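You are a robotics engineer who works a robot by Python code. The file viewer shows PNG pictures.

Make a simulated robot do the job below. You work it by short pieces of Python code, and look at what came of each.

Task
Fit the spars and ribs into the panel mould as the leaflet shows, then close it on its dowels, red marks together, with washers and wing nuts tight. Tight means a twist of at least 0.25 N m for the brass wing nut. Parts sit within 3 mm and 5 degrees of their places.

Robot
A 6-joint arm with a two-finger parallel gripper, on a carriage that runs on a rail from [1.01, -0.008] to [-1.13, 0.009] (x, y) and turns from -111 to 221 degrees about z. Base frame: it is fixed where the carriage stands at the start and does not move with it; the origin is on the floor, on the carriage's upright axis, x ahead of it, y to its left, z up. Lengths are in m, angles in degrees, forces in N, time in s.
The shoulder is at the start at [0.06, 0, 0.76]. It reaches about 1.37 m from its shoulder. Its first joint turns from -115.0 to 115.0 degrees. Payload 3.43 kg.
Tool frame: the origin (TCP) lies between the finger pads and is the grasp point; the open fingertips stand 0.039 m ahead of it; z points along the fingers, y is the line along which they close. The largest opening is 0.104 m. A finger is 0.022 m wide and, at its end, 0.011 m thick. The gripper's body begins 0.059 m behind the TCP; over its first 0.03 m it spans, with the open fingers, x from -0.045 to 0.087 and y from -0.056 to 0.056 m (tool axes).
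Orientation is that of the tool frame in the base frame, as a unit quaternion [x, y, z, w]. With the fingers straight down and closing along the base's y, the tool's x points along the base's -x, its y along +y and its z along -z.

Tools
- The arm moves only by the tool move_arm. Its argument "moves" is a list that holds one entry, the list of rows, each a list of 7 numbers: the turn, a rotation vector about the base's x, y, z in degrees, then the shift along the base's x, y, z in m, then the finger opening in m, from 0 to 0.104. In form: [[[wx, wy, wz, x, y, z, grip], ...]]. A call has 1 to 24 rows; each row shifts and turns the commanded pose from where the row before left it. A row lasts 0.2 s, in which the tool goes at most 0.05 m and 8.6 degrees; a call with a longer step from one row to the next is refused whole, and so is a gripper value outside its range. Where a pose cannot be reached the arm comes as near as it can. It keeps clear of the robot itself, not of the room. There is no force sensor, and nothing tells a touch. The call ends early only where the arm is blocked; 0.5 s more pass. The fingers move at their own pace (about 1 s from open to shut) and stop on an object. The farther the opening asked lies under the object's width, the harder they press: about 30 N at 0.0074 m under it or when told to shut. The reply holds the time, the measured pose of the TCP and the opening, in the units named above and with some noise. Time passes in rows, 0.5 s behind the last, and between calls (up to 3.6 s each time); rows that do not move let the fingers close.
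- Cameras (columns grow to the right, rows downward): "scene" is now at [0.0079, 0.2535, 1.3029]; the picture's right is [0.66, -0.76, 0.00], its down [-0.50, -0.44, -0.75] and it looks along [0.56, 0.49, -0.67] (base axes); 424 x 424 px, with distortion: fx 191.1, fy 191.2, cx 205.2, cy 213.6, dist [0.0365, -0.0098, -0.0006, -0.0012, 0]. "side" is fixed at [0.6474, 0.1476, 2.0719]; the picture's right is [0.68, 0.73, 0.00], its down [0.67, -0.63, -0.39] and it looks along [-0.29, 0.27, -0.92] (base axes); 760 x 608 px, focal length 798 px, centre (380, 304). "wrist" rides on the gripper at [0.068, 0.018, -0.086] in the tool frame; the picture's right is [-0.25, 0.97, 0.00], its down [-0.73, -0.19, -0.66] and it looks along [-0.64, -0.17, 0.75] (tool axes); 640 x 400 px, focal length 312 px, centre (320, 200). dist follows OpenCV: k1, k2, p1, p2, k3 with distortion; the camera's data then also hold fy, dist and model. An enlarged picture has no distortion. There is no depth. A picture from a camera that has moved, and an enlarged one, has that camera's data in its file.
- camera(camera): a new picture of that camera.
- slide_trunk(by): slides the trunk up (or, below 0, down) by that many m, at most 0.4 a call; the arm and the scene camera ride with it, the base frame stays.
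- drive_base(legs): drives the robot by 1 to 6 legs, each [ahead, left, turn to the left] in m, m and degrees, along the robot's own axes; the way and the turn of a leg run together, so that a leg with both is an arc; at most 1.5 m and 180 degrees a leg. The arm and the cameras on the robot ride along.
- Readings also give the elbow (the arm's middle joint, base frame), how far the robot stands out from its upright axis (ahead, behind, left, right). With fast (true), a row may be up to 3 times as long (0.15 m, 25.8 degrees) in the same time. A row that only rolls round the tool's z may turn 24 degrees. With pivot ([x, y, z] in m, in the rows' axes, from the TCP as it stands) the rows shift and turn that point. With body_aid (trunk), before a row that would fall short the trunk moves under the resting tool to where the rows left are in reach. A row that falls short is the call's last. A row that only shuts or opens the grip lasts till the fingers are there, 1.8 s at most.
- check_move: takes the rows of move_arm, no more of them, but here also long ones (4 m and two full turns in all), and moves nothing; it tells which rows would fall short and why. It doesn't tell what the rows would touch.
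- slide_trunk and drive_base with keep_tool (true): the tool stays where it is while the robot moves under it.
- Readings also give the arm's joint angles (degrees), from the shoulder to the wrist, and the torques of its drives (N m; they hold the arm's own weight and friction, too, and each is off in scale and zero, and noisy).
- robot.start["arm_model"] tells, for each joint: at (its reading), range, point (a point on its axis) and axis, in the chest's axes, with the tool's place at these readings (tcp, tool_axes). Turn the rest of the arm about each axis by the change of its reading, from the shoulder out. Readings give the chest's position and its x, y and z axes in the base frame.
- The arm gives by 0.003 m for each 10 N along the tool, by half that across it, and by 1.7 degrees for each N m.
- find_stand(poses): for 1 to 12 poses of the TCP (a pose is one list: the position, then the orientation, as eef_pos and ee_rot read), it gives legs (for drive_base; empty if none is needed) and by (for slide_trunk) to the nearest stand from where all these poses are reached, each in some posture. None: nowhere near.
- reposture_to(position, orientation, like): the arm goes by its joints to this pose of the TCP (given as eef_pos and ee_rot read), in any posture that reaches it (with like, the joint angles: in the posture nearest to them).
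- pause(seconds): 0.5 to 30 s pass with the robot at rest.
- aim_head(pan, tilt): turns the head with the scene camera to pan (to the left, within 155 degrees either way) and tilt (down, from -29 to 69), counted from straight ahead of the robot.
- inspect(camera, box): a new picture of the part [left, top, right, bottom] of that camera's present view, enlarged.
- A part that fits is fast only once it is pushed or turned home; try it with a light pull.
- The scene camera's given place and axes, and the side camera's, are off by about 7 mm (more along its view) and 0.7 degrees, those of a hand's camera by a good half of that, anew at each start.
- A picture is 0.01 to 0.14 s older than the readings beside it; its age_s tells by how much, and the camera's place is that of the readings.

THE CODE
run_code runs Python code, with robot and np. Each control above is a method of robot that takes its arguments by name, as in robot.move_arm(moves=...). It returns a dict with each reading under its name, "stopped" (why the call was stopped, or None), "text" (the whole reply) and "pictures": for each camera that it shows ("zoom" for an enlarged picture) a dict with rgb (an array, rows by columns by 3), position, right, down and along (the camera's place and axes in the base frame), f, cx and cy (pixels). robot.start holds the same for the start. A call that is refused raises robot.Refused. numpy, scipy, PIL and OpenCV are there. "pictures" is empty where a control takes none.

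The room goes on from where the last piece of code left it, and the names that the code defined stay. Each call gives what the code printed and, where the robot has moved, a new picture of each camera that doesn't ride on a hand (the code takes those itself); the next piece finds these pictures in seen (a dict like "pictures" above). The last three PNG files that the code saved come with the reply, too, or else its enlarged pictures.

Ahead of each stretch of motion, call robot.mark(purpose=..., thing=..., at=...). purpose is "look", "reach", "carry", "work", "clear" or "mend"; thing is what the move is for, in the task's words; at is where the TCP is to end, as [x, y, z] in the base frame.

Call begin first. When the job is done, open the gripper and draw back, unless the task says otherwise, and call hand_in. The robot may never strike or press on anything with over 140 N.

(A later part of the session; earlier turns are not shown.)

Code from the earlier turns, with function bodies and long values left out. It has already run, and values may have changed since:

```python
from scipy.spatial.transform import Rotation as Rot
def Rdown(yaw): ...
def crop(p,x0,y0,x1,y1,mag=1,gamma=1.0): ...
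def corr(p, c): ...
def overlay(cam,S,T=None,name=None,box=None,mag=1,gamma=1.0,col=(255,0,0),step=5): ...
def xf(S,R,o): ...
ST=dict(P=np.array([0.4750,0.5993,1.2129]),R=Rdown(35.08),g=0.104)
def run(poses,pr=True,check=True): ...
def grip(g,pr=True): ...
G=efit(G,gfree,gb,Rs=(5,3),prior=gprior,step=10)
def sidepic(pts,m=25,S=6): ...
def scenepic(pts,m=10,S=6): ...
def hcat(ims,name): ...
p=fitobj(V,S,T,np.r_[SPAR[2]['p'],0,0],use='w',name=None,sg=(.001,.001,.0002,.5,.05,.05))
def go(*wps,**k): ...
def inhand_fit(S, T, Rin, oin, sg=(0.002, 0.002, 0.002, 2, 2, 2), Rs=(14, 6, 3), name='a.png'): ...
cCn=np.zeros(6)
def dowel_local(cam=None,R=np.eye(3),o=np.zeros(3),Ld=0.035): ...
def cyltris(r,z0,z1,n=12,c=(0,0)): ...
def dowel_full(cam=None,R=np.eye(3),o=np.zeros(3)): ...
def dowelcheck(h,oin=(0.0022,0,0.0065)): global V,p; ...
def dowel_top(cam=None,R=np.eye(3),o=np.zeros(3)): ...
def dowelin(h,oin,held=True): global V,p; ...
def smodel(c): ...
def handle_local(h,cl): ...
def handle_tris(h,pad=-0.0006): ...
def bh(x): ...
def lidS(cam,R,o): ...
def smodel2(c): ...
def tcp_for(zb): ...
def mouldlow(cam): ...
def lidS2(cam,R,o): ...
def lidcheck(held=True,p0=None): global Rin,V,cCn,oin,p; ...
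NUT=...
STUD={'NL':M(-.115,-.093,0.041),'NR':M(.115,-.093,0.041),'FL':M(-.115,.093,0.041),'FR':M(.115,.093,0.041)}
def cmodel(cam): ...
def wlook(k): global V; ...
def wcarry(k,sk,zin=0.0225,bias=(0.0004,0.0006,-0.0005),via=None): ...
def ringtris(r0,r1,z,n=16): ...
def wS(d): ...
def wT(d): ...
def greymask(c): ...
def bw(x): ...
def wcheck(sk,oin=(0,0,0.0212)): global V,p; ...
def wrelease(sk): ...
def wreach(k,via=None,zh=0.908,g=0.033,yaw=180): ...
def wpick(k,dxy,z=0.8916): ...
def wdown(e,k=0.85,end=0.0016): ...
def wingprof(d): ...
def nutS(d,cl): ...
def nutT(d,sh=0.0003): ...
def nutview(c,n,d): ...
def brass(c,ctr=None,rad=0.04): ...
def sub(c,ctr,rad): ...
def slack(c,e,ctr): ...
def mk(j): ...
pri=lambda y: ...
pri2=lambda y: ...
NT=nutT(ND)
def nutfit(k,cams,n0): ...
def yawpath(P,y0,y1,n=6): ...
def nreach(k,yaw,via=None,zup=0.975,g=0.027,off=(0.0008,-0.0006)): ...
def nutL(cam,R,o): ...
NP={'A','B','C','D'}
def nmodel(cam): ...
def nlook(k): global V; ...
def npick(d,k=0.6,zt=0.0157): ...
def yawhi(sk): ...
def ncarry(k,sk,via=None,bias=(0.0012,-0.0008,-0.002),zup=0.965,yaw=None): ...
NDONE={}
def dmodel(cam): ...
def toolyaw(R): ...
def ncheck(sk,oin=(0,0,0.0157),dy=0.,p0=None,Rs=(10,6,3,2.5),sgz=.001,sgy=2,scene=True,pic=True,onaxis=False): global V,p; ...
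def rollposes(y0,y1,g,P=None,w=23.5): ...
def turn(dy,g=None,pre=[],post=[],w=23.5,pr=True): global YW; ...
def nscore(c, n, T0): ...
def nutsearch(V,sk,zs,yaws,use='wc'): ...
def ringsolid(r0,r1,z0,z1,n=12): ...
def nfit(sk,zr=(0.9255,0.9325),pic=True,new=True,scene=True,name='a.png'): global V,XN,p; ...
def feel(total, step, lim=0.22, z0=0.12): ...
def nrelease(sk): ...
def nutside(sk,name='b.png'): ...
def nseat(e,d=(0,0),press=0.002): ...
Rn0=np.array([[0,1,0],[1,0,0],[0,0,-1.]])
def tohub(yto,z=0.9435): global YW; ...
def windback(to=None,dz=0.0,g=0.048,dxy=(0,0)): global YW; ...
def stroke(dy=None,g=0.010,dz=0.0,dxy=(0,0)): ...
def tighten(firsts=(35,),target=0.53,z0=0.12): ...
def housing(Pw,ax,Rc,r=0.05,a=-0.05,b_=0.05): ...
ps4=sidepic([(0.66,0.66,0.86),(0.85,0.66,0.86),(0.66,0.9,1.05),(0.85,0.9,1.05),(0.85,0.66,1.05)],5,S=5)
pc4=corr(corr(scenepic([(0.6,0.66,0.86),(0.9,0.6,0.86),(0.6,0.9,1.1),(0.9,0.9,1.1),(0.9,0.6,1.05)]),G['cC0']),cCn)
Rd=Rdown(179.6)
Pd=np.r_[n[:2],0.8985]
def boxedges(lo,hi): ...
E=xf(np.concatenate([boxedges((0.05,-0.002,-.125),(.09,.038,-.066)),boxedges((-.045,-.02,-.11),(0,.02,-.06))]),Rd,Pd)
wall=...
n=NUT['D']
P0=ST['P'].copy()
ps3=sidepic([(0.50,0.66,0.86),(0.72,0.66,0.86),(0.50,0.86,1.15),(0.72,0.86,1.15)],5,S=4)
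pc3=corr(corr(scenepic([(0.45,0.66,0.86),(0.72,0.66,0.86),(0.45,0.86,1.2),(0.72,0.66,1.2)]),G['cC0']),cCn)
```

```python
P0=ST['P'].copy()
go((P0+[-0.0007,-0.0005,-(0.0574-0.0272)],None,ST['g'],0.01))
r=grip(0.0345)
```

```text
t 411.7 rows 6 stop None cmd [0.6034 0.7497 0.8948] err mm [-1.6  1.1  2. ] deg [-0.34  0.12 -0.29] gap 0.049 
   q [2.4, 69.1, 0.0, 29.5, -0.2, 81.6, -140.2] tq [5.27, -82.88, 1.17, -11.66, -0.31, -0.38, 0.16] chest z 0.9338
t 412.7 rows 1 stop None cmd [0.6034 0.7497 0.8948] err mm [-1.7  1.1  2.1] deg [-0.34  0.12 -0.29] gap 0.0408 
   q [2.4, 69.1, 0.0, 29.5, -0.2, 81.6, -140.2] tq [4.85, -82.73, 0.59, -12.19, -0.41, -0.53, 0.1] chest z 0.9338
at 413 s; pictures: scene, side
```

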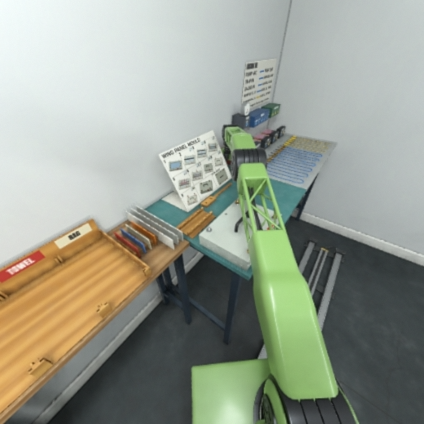

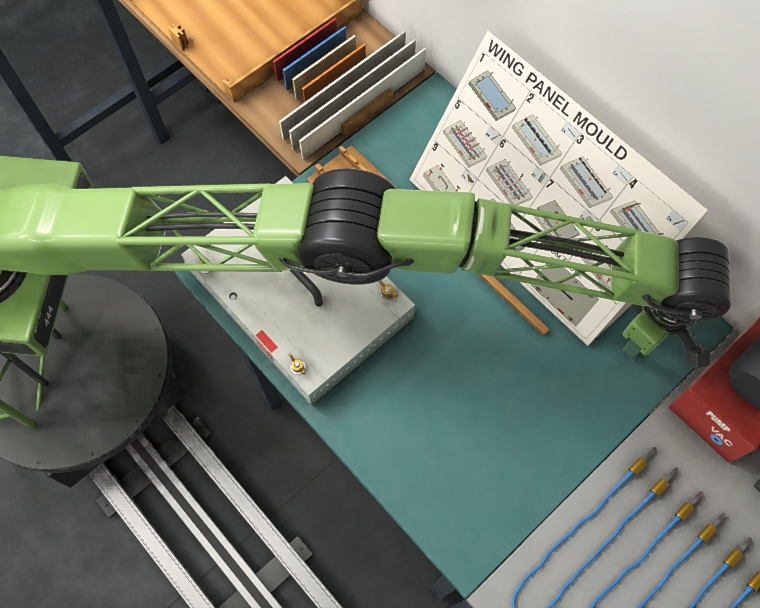

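```python
Rn,on=inhand_fit(nutL,NT,Rn0,np.array([0,0,0.0272]),sg=(.001,.0005,.001,4,3,3),Rs=(10,6,3))
print(on*1000,Rot.from_matrix(Rn@Rn0.T).as_rotvec(degrees=True))
```

```text
n [242] med [0.34]
pose [ 0.0002 -0.0001  0.026   0.3967  0.0299  1.2136] sd mm [0.13 0.12 0.17] [0.17 0.17 0.21] slack mm [array([-0.  ,  0.01,  0.02])]
[ 0.2334 -0.0941 26.0029] [1.2135 0.0341 0.3964]
at 413 s; pictures: a.png
```

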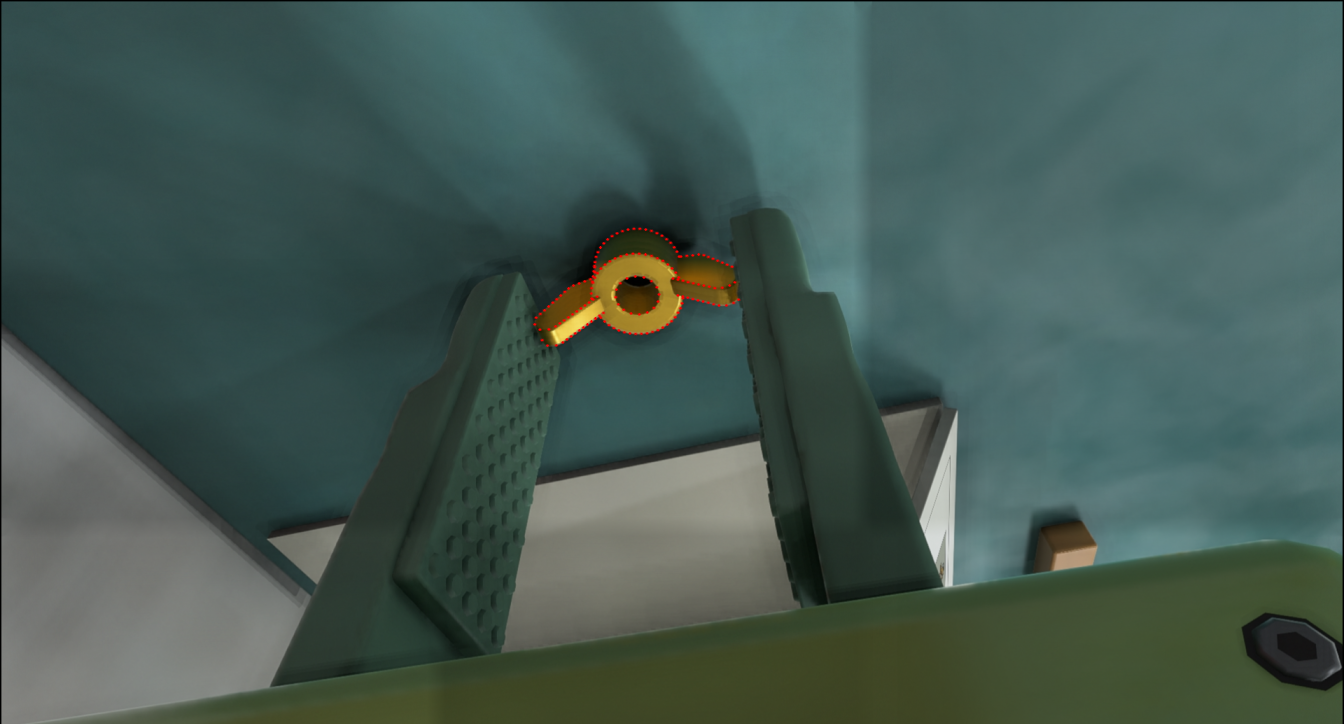

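```python
NP.discard('D');s_=STUD['FL'];P1=ST['P'].copy();YW=117.4
tg=s_+[0.0011,-0.0007,0.003+0.037-0.002]
robot.mark(purpose='carry',thing='wing nut',at=[float(s_[0]),float(s_[1]),0.957])
go((P1+[0.0005,-0.001,0.045],None,None,0.02),((0.604,0.715,0.968),None,None,0.03),((0.575,0.65,0.99),None,None),(tg+[0.03,0.008,0.025],Rdown(YW),None),(tg+[0,0,0.016],None,None,0.025),(tg,None,None,0.009),rnd=0.025,v=0.045)
```

```text
t 417.4 rows 22 stop None cmd [0.0484 0.5007 0.9689] err mm [-1.2  2.1  1.9] deg [-0.33  0.34 -0.07] gap 0.0408 
   q [-14.1, 20.9, 0.0, 129.3, 0.1, 30.3, -61.8] tq [5.65, -40.02, 0.81, -4.46, -0.27, -0.48, 0.11] chest z 0.9338
at 417 s; pictures: scene, side
```

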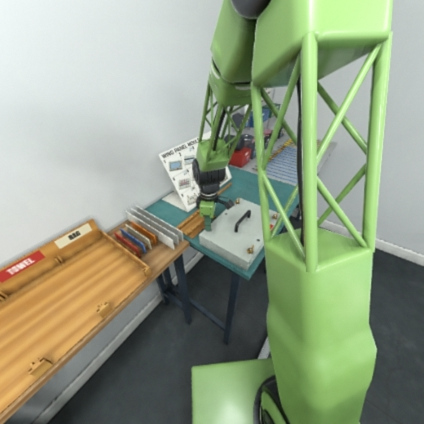

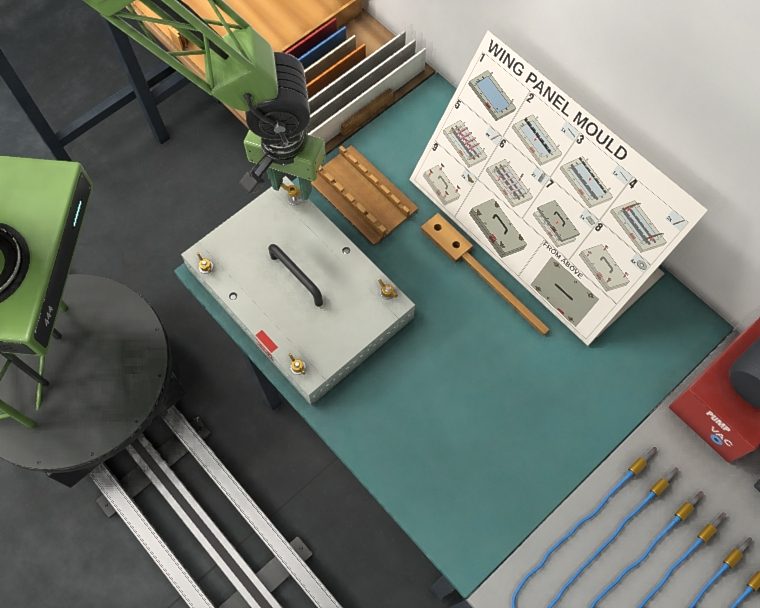

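```python
e,oin=ncheck('FL',on+[0,0,0.0005],dy=89.6);_=nutside('NR')
```

```text
seen-cmd [-2.87  0.42  1.86] [-0.31  0.27  0.04] tool over stud [-1.77 -0.28 39.86]
underside off [-1.68 -0.02  2.51] over washer 17.78 axis lean [-0.62 -0.5 ] nut yaw 207.0 rel 89.6 in hand [-0.24 -0.24 26.88]
NR nut now [-0.11 -0.06  0.38] -5.0 was -5.1
at 417 s; pictures: a.png, b.png
```

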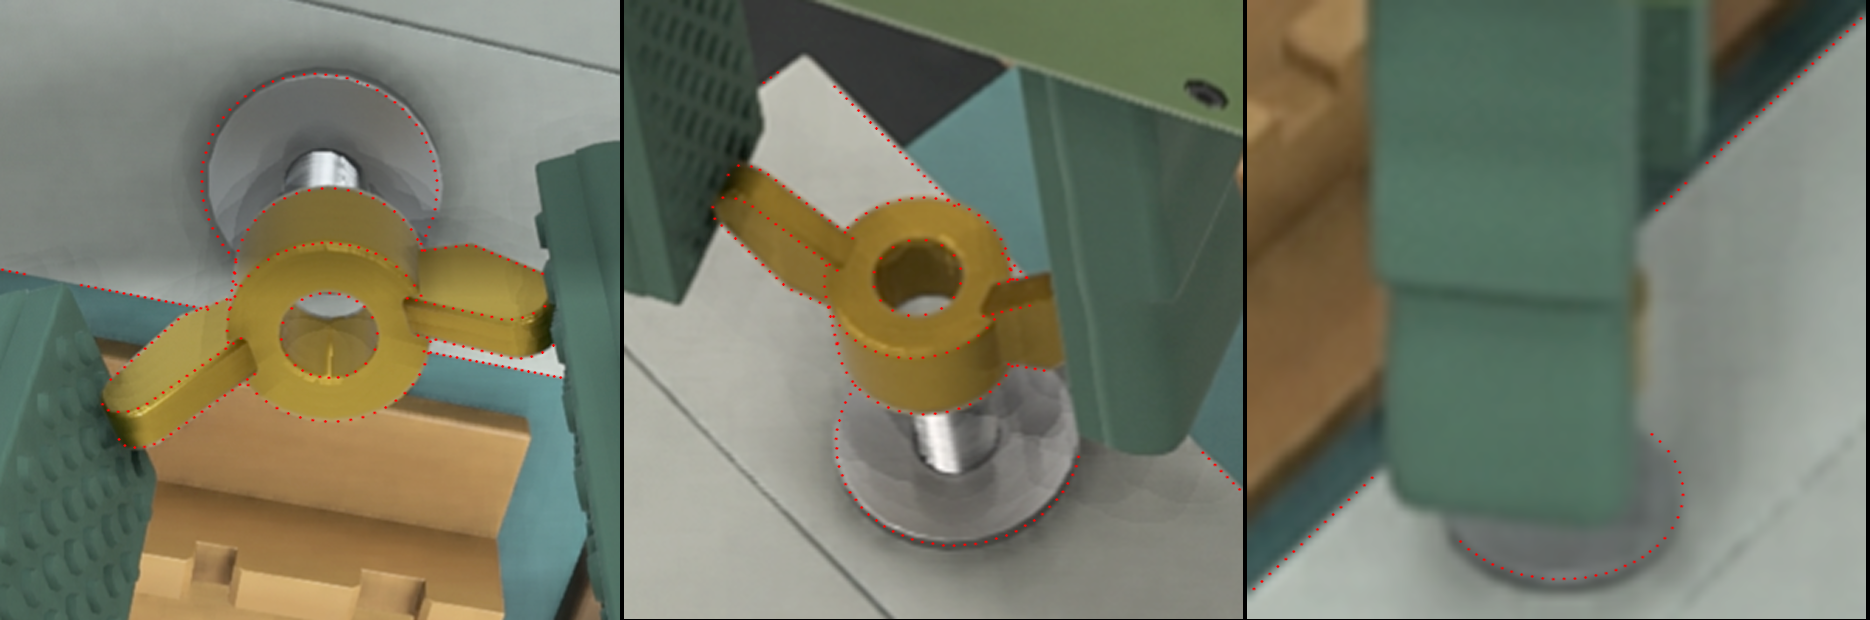

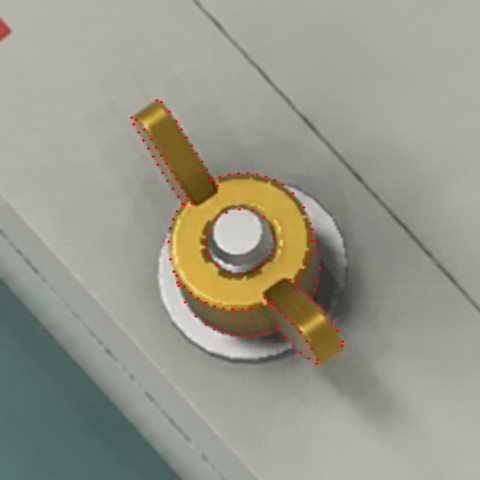

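```python
P0=ST['P'].copy()
run([(P0+[0.0006,-0.0001,-0.0005],ST['R'],ST['g']),(P0+[0.001,-0.0002,-0.001],ST['R'],ST['g'])])
```

```text
t 418.0 rows 2 stop None cmd [0.0494 0.5005 0.9679] err mm [-1.7  2.1  3.2] deg [-0.33  0.34 -0.07] gap 0.0408 
   q [-14.0, 20.9, 0.0, 129.2, 0.1, 30.3, -62.0] tq [5.28, -39.59, 0.95, -4.55, -0.31, -0.57, 0.14] chest z 0.9338
at 418 s; pictures: scene, side
```

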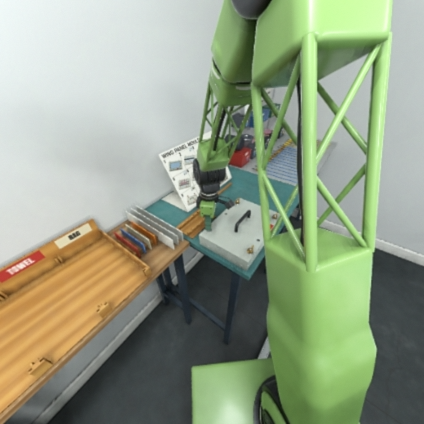

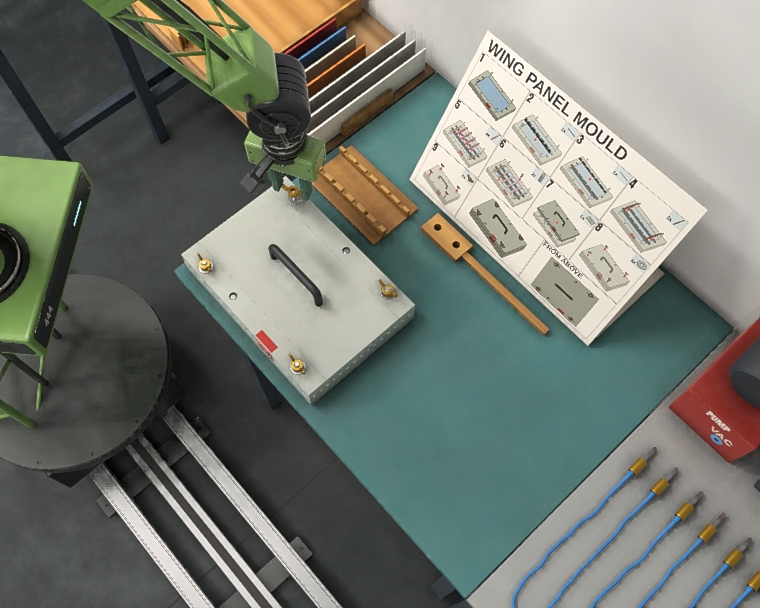

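```python
e,oin=ncheck('FL',oin,dy=89.6)
```

```text
seen-cmd [-2.14  0.14  2.74] [-0.31  0.3   0.06] tool over stud [-0.04 -0.76 39.74]
underside off [ 0.04 -0.39  2.36] over washer 17.63 axis lean [-0.56 -0.73] nut yaw 207.0 rel 89.5 in hand [-0.29 -0.28 26.92]
at 418 s; pictures: a.png
```

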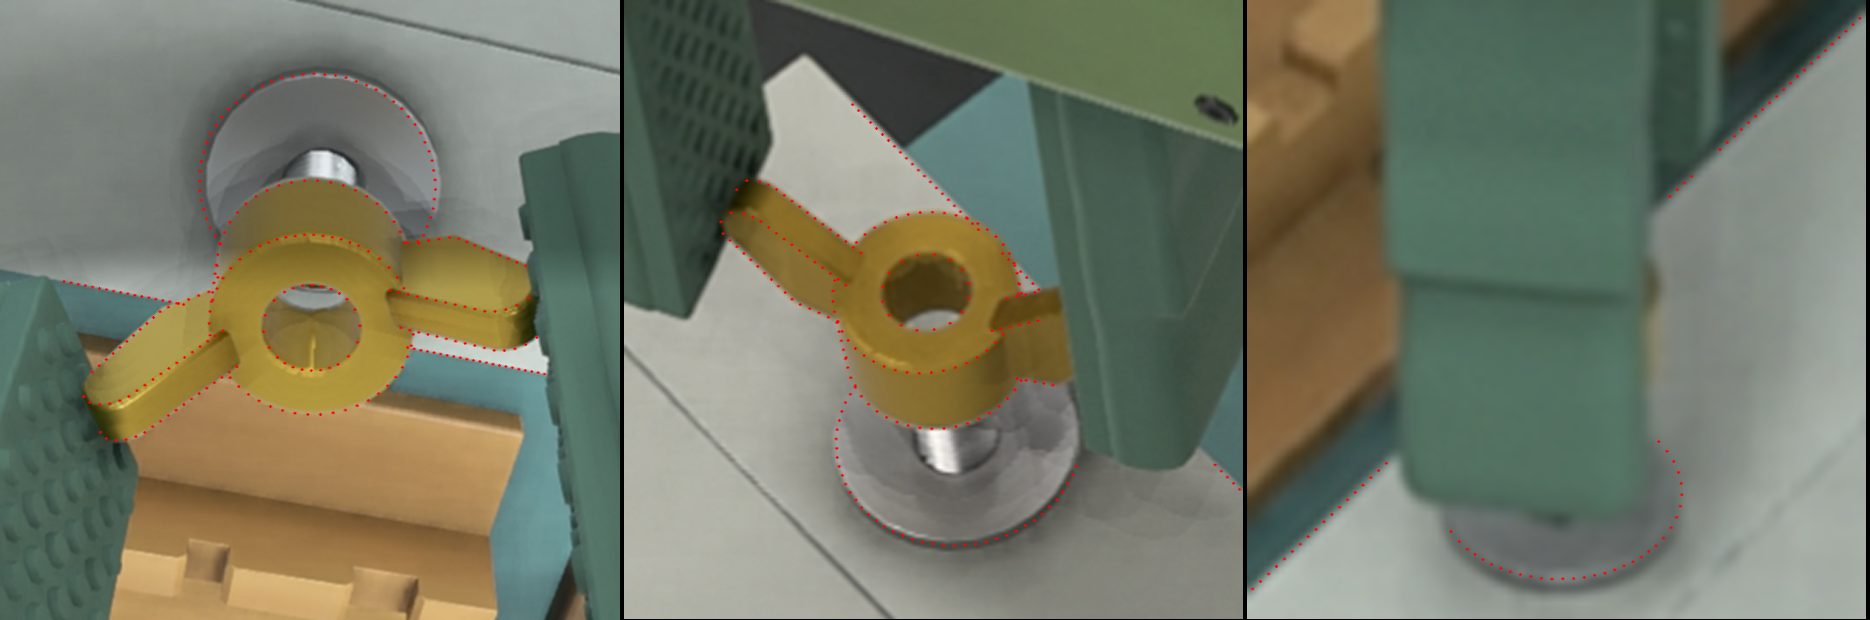

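```python
nseat(e,(0.0002,0.0004),press=0.0018)
```

```text
t 419.1 rows 5 stop None cmd [0.0496 0.5009 0.9538] err mm [-2.8  2.   4.2] deg [-0.33  0.34  0.08] gap 0.0408 
   q [-14.0, 21.9, 0.0, 129.7, 0.1, 28.8, -62.0] tq [4.96, -39.53, 0.86, -4.71, -0.22, -0.95, 0.0] chest z 0.9338
at 419 s; pictures: scene, side
```

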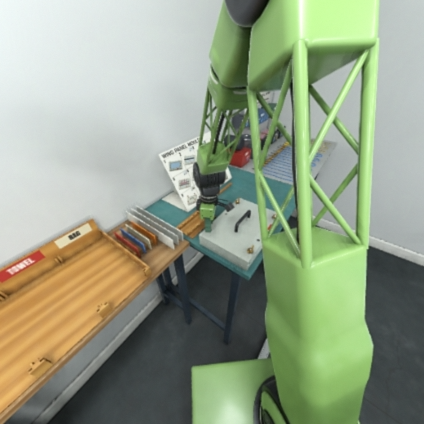

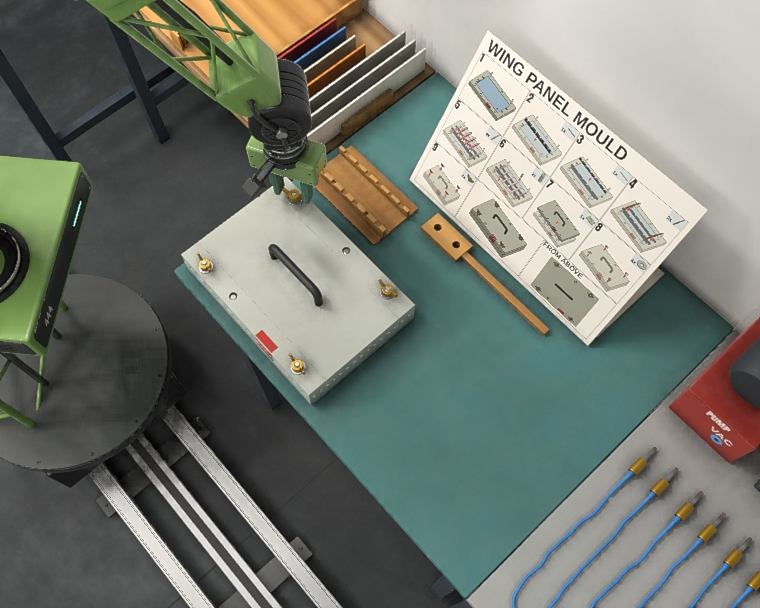

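```python
h,rel=nfit('FL')
```

```text
seen-cmd [-2.2   0.33  4.93] tool over stud [ 0.1  -0.17 27.9 ] tool yaw err 0.07 tq6 0.0 gap 0.0408
score 0.61 | over washer 5.72 +- 0.08 nut yaw 27.3 rel 89.8 hub top in hand 26.99
at 419 s; pictures: a.png
```

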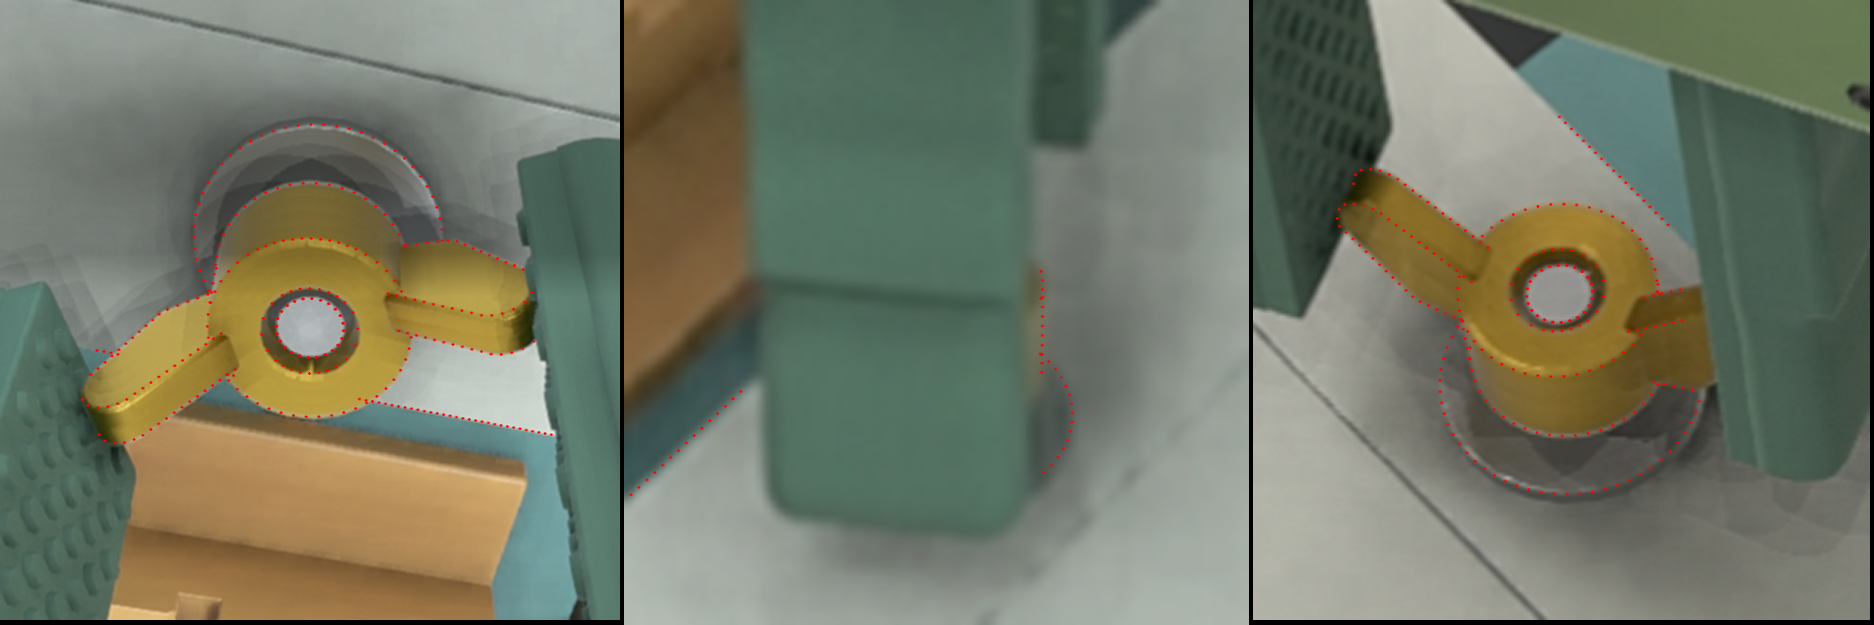

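```python
YHI=yawhi('FL');YLO=YHI-337
robot.mark(purpose='work',thing='wing nut',at=[float(a) for a in ST['P']])
r=turn(YLO-YW,pre=[(ST['P']+[-0.0002,-0.0002,-0.0008],ST['R'],ST['g'])]);print(YW)
```

```text
t 422.4 rows 12 stop None cmd [0.0494 0.5007 0.953 ] err mm [-1.2  2.   4.2] deg [ 0.09 -0.35  0.13] gap 0.0408 
   q [-14.1, 21.9, 0.0, 130.2, -0.6, 27.7, 170.3] tq [5.39, -37.61, 0.55, -2.46, -0.23, -0.57, -0.15] chest z 0.9338
-114.11977122944072
at 422 s; pictures: scene, side
```

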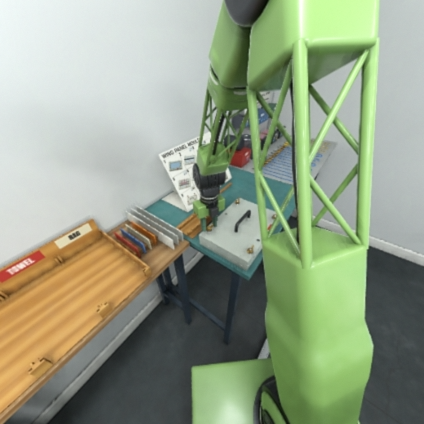

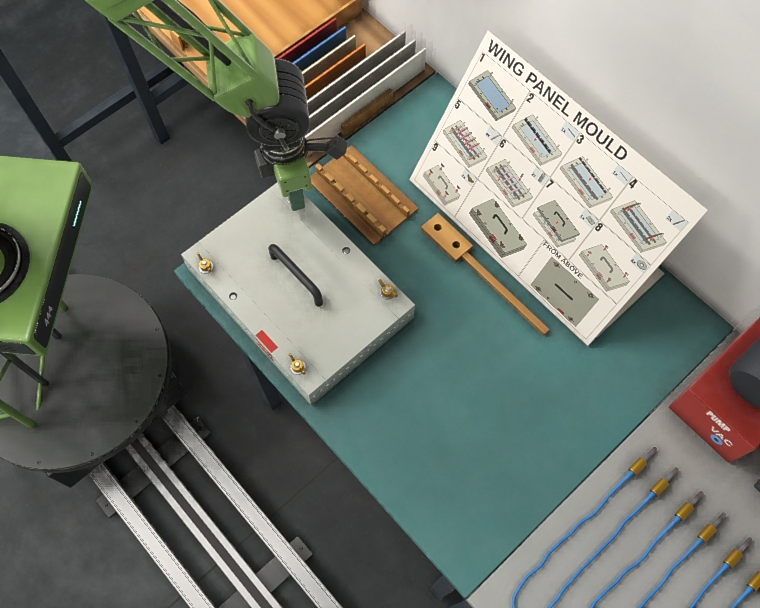

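```python
h,rel=nfit('FL')
```

```text
seen-cmd [-2.2   0.66  3.81] tool over stud [-0.1  -0.04 25.99] tool yaw err 0.15 tq6 -0.15 gap 0.0408
score 2.1 | over washer 4.81 +- 0.07 nut yaw 156.4 rel -89.6 hub top in hand 25.98
at 422 s; pictures: a.png
```

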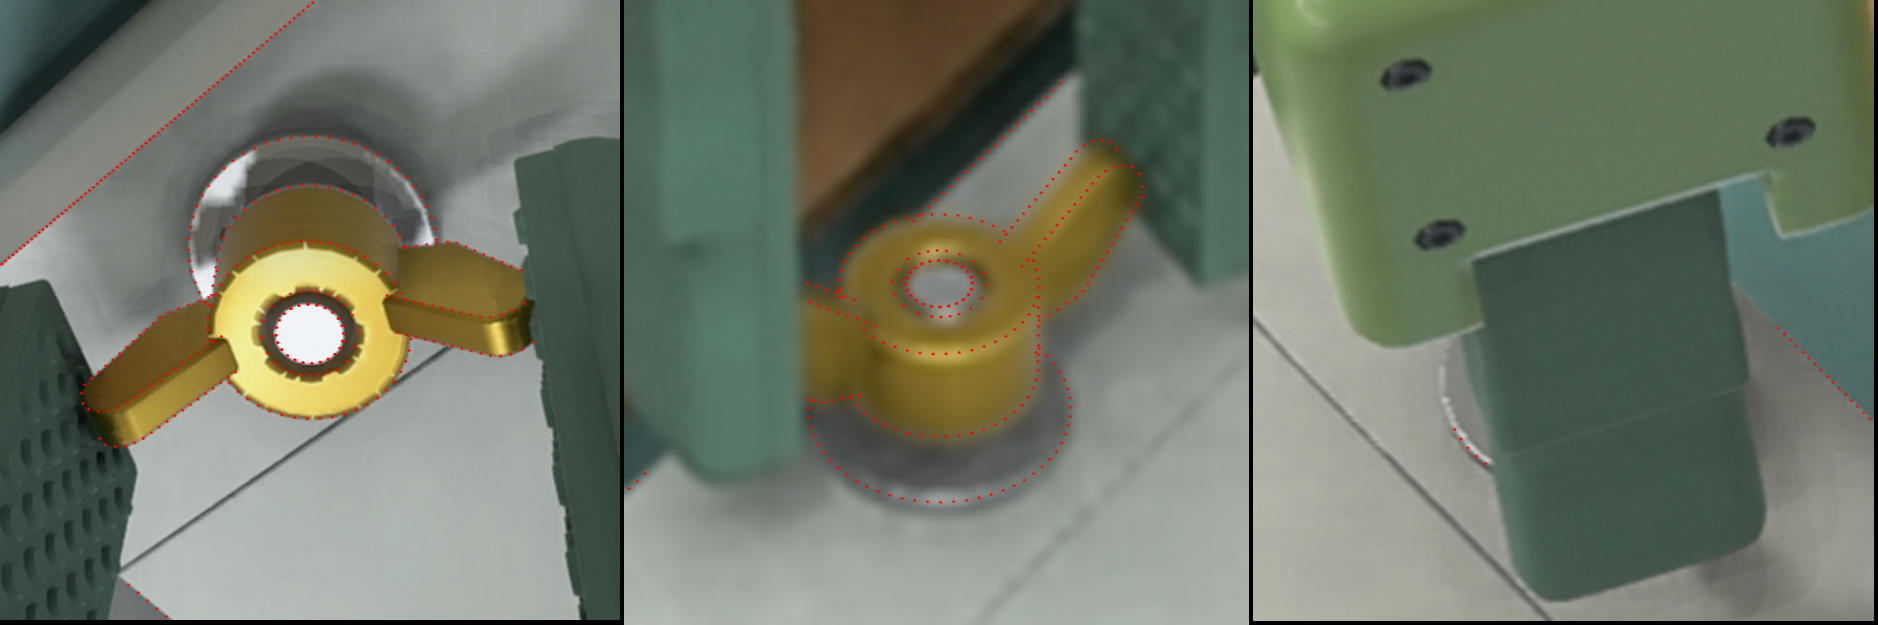

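```python
YLO+=1.5;YHI+=1.2
tohub(111.0,z=0.9429)
r=stroke()
```

```text
t 426.2 rows 14 stop None cmd [0.0494 0.5007 0.9429] err mm [-2.   2.7  1.8] deg [ 0.    0.   -0.22] gap 0.0484 
   q [-13.9, 22.9, 0.0, 130.6, 0.2, 26.6, -55.4] tq [4.7, -41.33, 0.91, -3.27, -0.35, -0.55, 0.12] chest z 0.9338
t 430.4 rows 12 stop None cmd [0.0494 0.5007 0.9429] err mm [-1.8  2.1  0.7] deg [-0.03 -0.16 -0.06] gap 0.0171 
   q [-14.0, 22.9, 0.0, 130.7, -0.3, 26.2, 168.6] tq [5.65, -45.07, 0.65, -8.34, -0.37, -1.59, 0.14] chest z 0.9337
t 436.3 rows 17 stop None cmd [0.0494 0.5007 0.9429] err mm [-2.6  1.1  1.5] deg [-0.11 -0.04 -0.29] gap 0.0479 
   q [-14.0, 22.9, 0.0, 130.6, -0.3, 26.6, -168.0] tq [5.37, -40.92, 0.61, -3.78, -0.27, -0.49, 0.12] chest z 0.9338
t 441.9 rows 17 stop None cmd [0.0494 0.5007 0.9429] err mm [-1.6  2.9  0.6] deg [ 0.16 -0.03 -0.22] gap 0.0166 
   q [-14.0, 23.0, 0.0, 130.7, -0.1, 26.2, 168.7] tq [5.45, -44.61, 0.81, -5.61, -0.19, -0.74, 0.07] chest z 0.9337
at 442 s; pictures: scene, side
```

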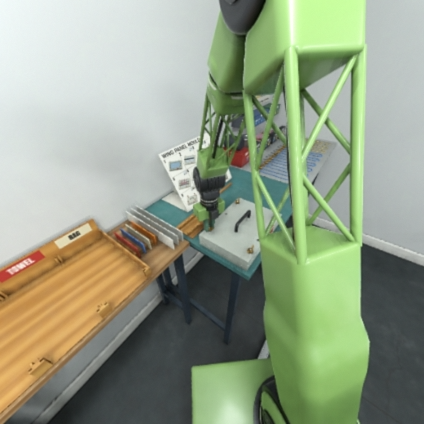

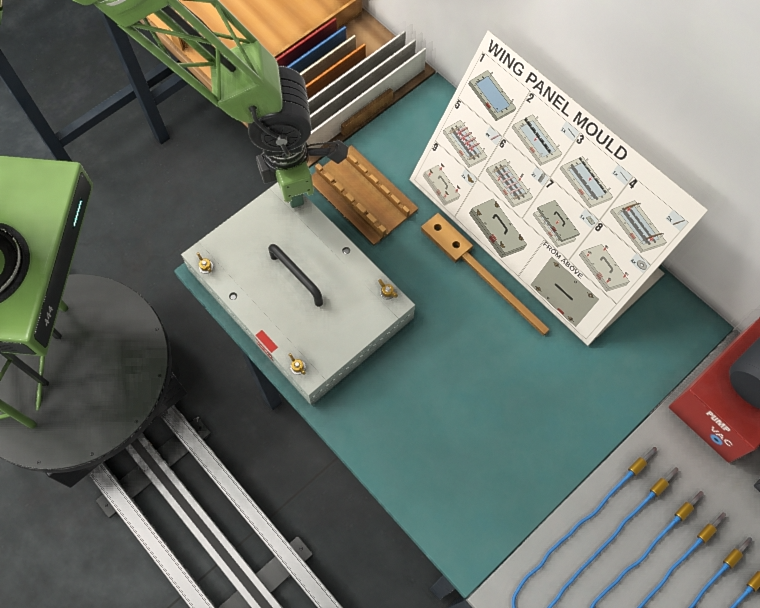

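```python
h,rel=nfit('FL')
```

```text
seen-cmd [-1.76  1.42  0.69] tool over stud [ 0.34  0.72 12.72] tool yaw err -0.33 tq6 0.07 gap 0.0166
score 1.89 | over washer 2.66 +- 0.09 nut yaw 92.2 rel 25.2 hub top in hand 14.86
at 442 s; pictures: a.png
```

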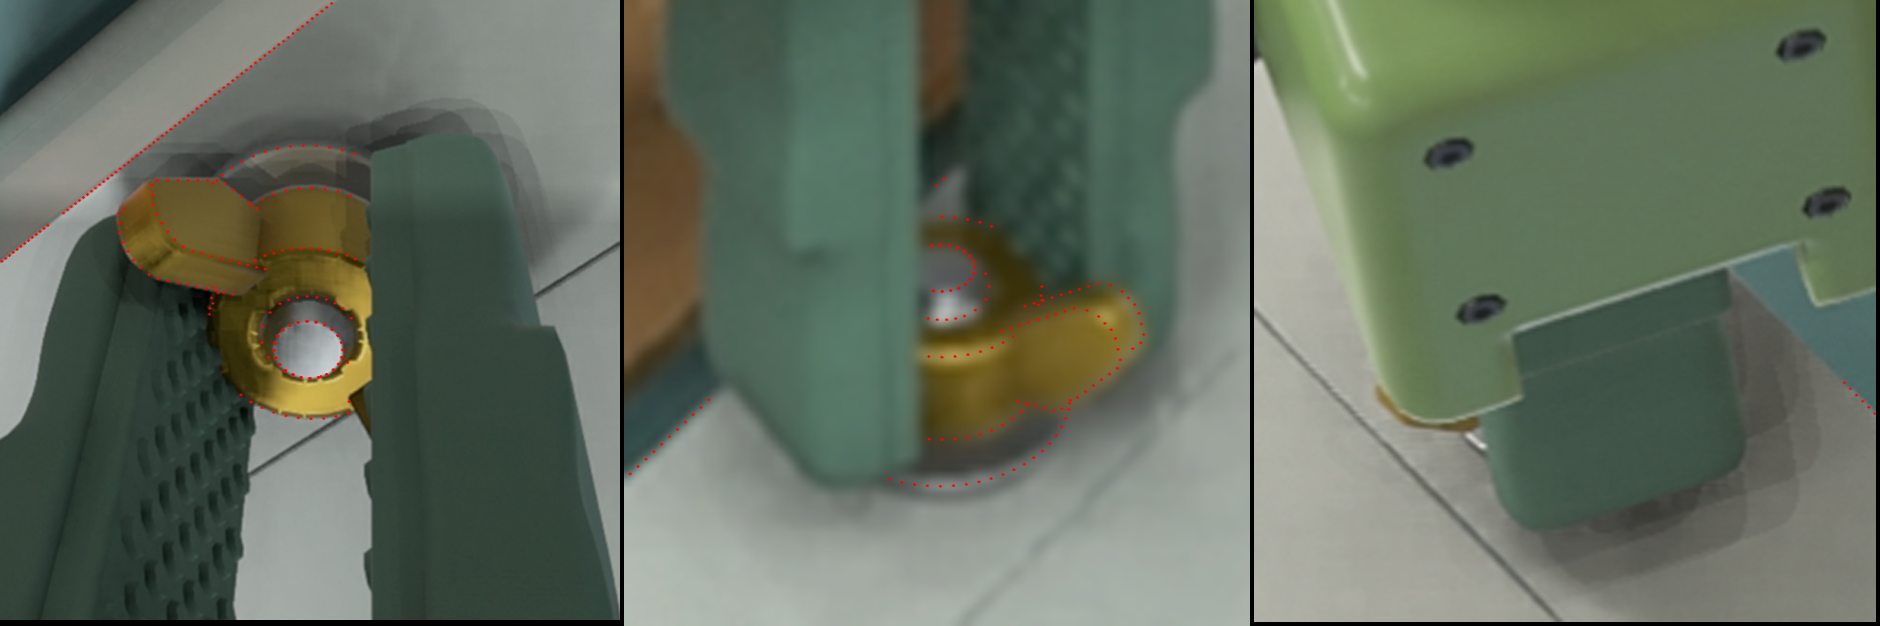

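```python
robot.mark(purpose='work',thing='wing nut',at=[0.0492,0.5003,0.9429])
r=stroke(dxy=(-0.0002,-0.0004))
print(r['t'],r['finger_gap'],r['joint torques'],r['eef_pos'],r['stopped'],YW)
```

```text
t 447.6 rows 18 stop None cmd [0.0492 0.5003 0.9429] err mm [-2.4  2.1  3. ] deg [-0.06 -0.15 -0.14] gap 0.048 
   q [-14.1, 22.9, 0.0, 130.6, -0.3, 26.4, -167.9] tq [4.98, -41.94, 1.46, -3.44, -0.38, -0.49, 0.16] chest z 0.9338
t 452.7 rows 17 stop None cmd [0.0492 0.5003 0.9429] err mm [-1.4  3.  -0.1] deg [-0.16  0.03 -0.22] gap 0.0174 
   q [-14.1, 23.0, 0.0, 130.7, -0.3, 26.3, 168.9] tq [2.7, -43.85, 1.06, -6.85, 0.02, -0.77, 0.17] chest z 0.9338
452.7 0.0174 [2.7, -43.85, 1.06, -6.85, 0.02, -0.77, 0.17] [0.0478, 0.5033, 0.9428] None -112.61977122944072
at 453 s; pictures: scene, side
```

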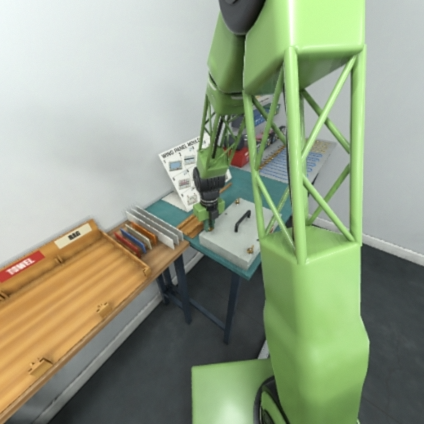

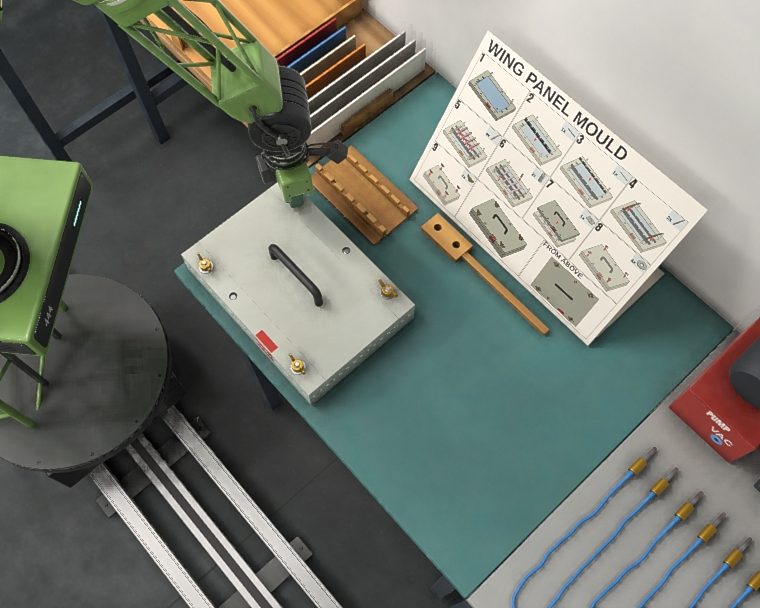

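```python
h,rel=nfit('FL');print(h,rel,p)
```

```text
seen-cmd [-1.76  1.38  0.61] tool over stud [ 0.14  0.28 12.64] tool yaw err -0.33 tq6 0.17 gap 0.0174
score 1.76 | over washer 1.4 +- 0.08 nut yaw 95.6 rel 28.5 hub top in hand 16.04
0.0014031356123299643 28.50472020316542 [  0.0473   0.5014   0.9275 -84.4499]
at 453 s; pictures: a.png
```

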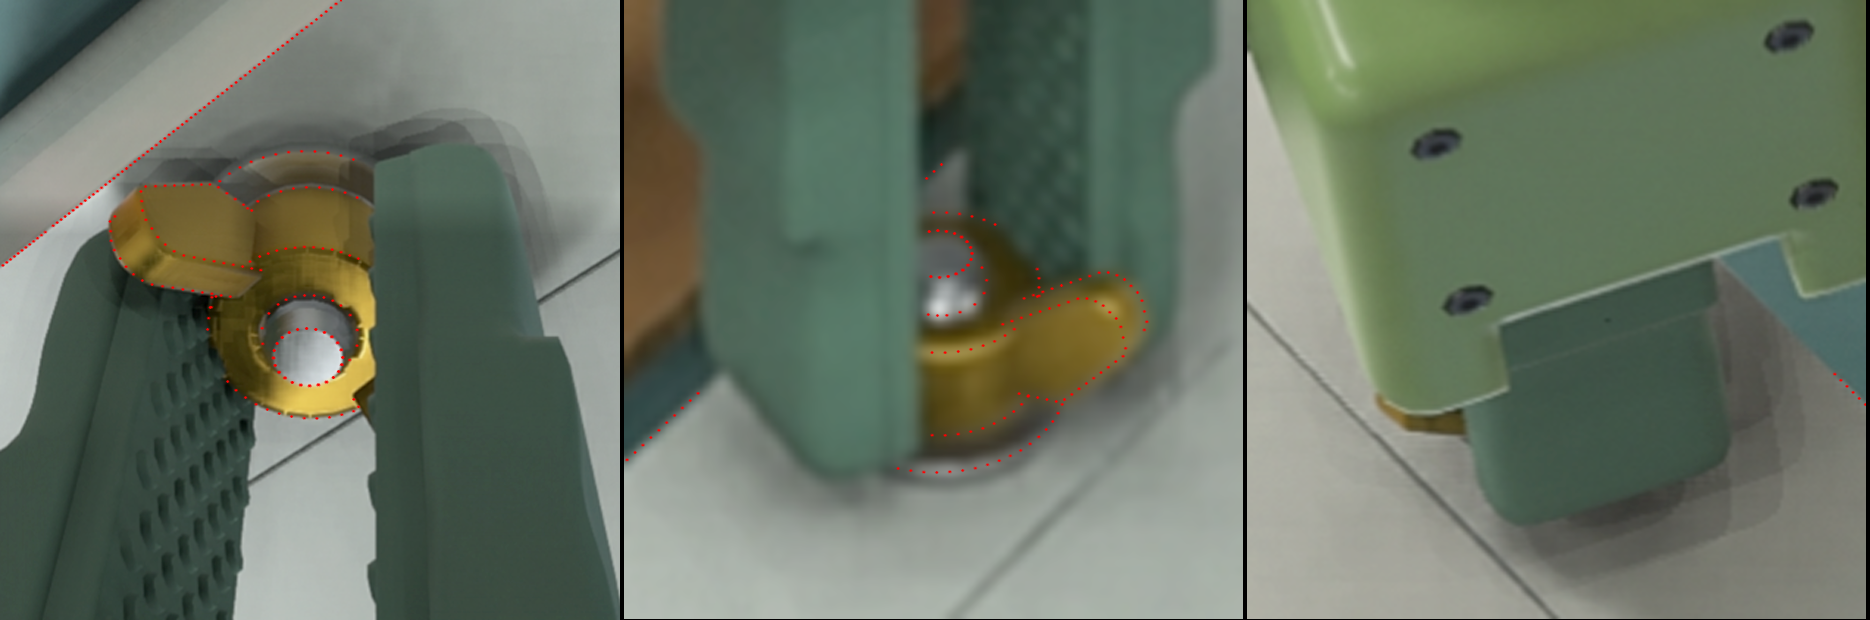

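```python
robot.mark(purpose='work',thing='wing nut',at=[0.0492,0.5003,0.9429])
tighten((222,))
```

```text
t 457.7 rows 17 stop None cmd [0.0492 0.5003 0.9429] err mm [-1.8  1.1  1.6] deg [-0.38 -0.28  0.08] gap 0.0485 
   q [-14.2, 22.9, 0.0, 130.6, -0.8, 26.6, -167.7] tq [5.34, -41.42, 1.36, -3.45, -0.23, -0.64, 0.17] chest z 0.9338
t 462.1 rows 12 stop None cmd [0.0492 0.5003 0.9429] err mm [-0.9  2.   0.9] deg [-0.    0.11 -0.02] gap 0.0167 
   q [-14.0, 23.0, 0.0, 130.7, 0.1, 26.3, 53.4] tq [4.66, -44.26, 0.73, -5.59, -0.27, -0.57, 0.06] chest z 0.9337
t 463.1 YW -11.9 tq6 0.27 gap 0.0173 yaw err 0.1 None
t 463.7 YW -25.9 tq6 0.48 gap 0.0178 yaw err 0.85 None
t 464.2 YW -33.0 tq6 0.46 gap 0.0181 yaw err 0.84 None
t 464.7 YW -40.9 tq6 0.78 gap 0.0184 yaw err 1.19 None
at 465 s; pictures: scene, side
```

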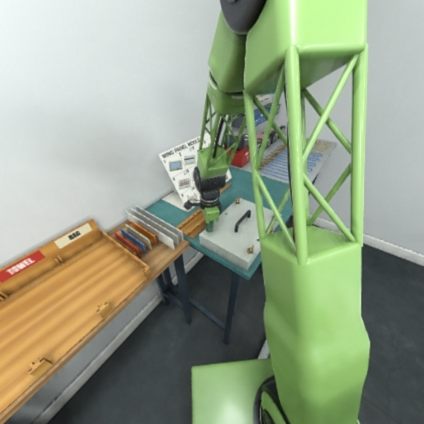

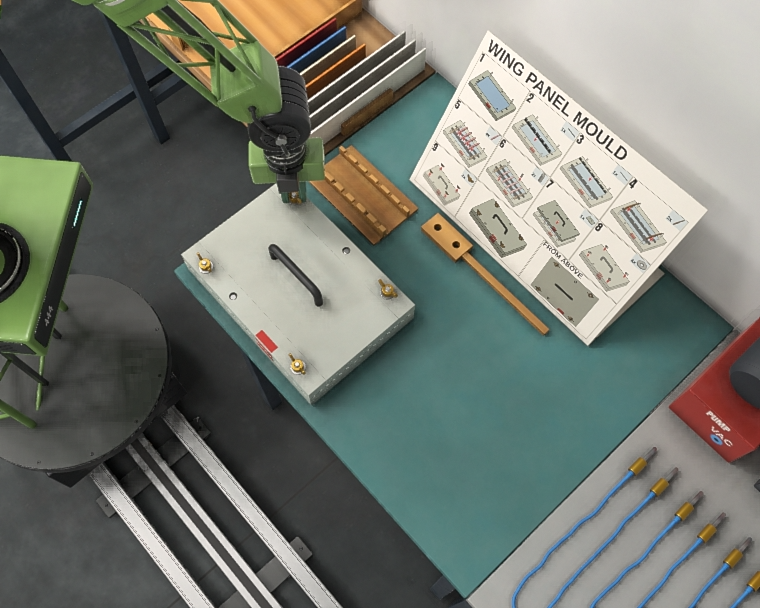

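```python
h,rel=nfit('FL');print(h,rel,p)
print([robot.camera(camera='side').get('joint torques',[None]*7)[6] for _ in range(6)])
```

```text
seen-cmd [-2.08  1.28  1.57] tool over stud [-0.18  0.18 13.6 ] tool yaw err 1.4 tq6 0.78 gap 0.0184
score 1.63 | over washer 0.73 +- 0.05 nut yaw 172.7 rel 32.3 hub top in hand 17.67
0.0007293627629351151 32.257381422015655 [ 0.0473  0.5014  0.9268 -7.2652]
[None, None, None, None, None, None]
at 465 s; pictures: a.png
```

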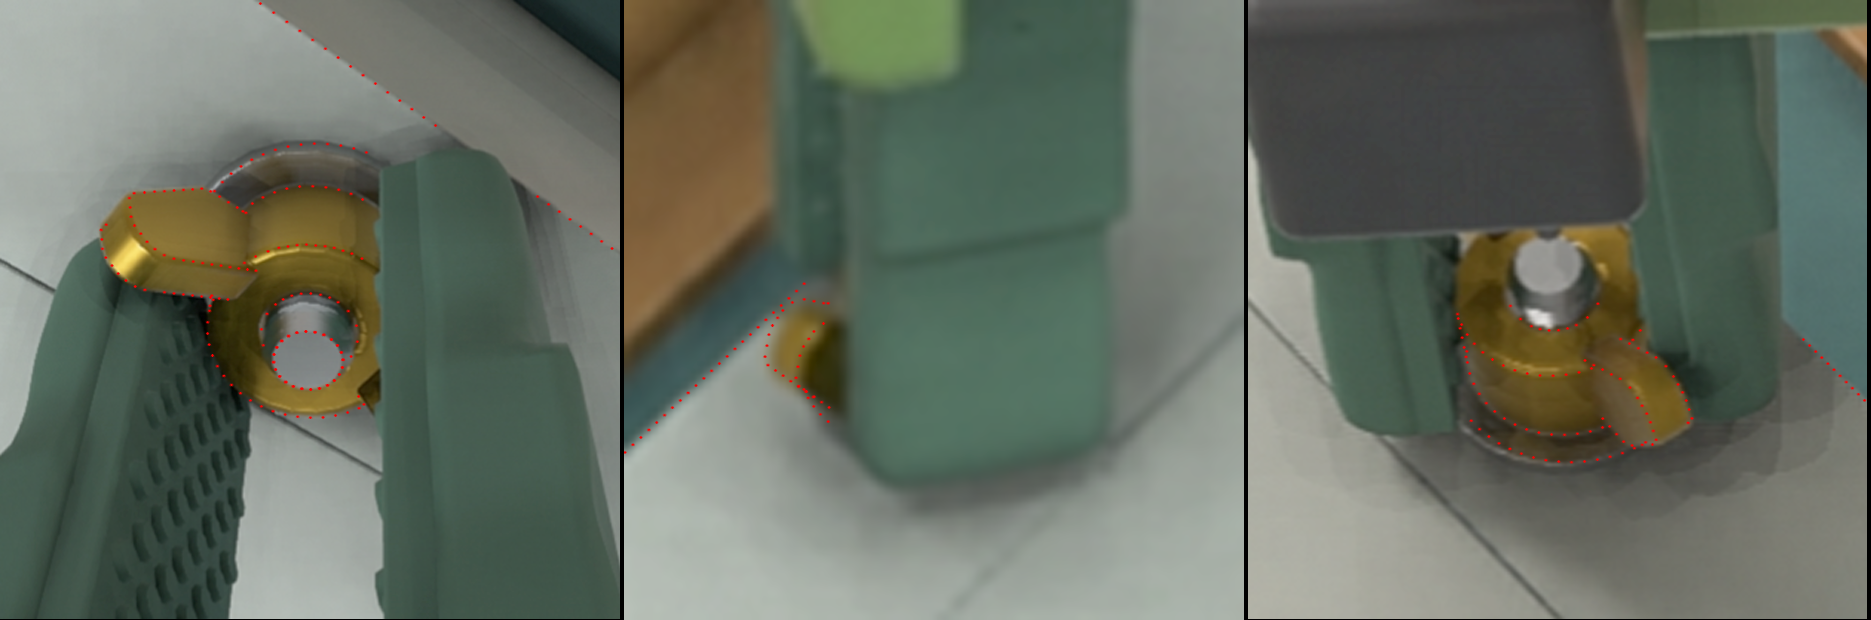

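```python
sk='FL'
NDONE[sk]=p.copy();NDONE[sk][2]=0.9265
P0=ST['P'].copy();R0=ST['R'].copy()
Pend=np.array([-0.02,0.45,1.09])
robot.mark(purpose='clear',thing='wing nut',at=[float(v) for v in Pend])
r=run([(P0.copy(),R0,0.027)],check=False)
assert r['finger_gap']>0.024
r=go((P0+[0,0,0.045],R0,0.027),(Pend,R0,0.06))
print(r['eef_pos'],r['finger_gap'],r['stopped'])
```

```text
t 466.3 rows 1 stop None cmd [0.0492 0.5003 0.9429] err mm [-1.3  1.3  2.3] deg [ 0.25  0.03 -0.19] gap 0.027 
   q [-13.9, 22.9, 0.0, 130.7, 0.2, 26.3, 96.5] tq [4.92, -42.4, 1.19, -3.81, -0.39, -0.47, 0.11] chest z 0.9338
t 468.0 rows 7 stop None cmd [-0.02  0.45  1.09] err mm [-2.9  2.9  1.9] deg [ 0.25  0.03 -0.19] gap 0.0602 
   q [-17.5, 7.1, 0.0, 130.1, 0.0, 42.6, 100.2] tq [5.08, -26.2, 0.6, -7.71, -0.23, -0.55, 0.02] chest z 0.9338
[-0.0229, 0.4529, 1.0919] 0.0602 None
at 468 s; pictures: scene, side
```

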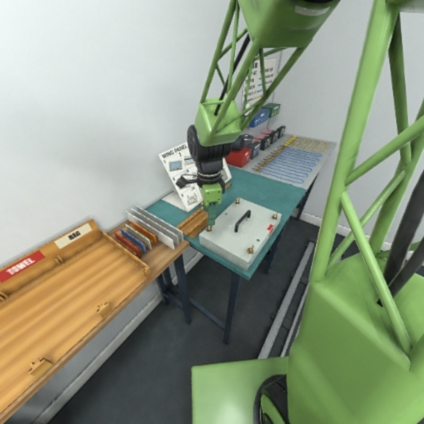

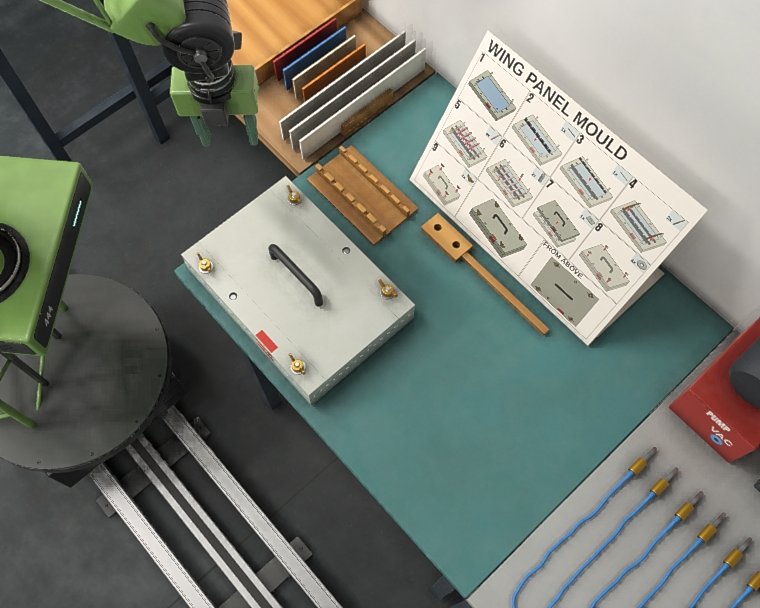

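```python
from PIL import Image
ims=[]
for sk in ('FR','NL','NR','FL'):
    ims.append(nutside(sk,'tmp_n.png'))
print([type(i) for i in ims])
z=robot.inspect(camera='side',box=[160,160,440,420])['pictures']['zoom']['rgb']
Image.fromarray(z).save('c.png')
try:
    A=np.hstack([np.asarray(i)[:480,:480] for i in ims]);Image.fromarray(A).save('a.png')
except Exception as e: print(e)
z=robot.inspect(camera='side',box=[400,20,720,350])['pictures']['zoom']['rgb']
Image.fromarray(z).save('d.png')
```

```text
FR nut now [-0.05  0.04  0.36] 182.3 was 182.5
NL nut now [-0.18 -0.01  0.55] 173.9 was 174.1
NR nut now [-0.11 -0.06  0.38] -5.0 was -5.1
FL nut now [-0.12  0.06  0.5 ] -7.2 was -7.3
[<class 'numpy.ndarray'>, <class 'numpy.ndarray'>, <class 'numpy.ndarray'>, <class 'numpy.ndarray'>]
at 468 s; pictures: c.png, a.png, d.png
```

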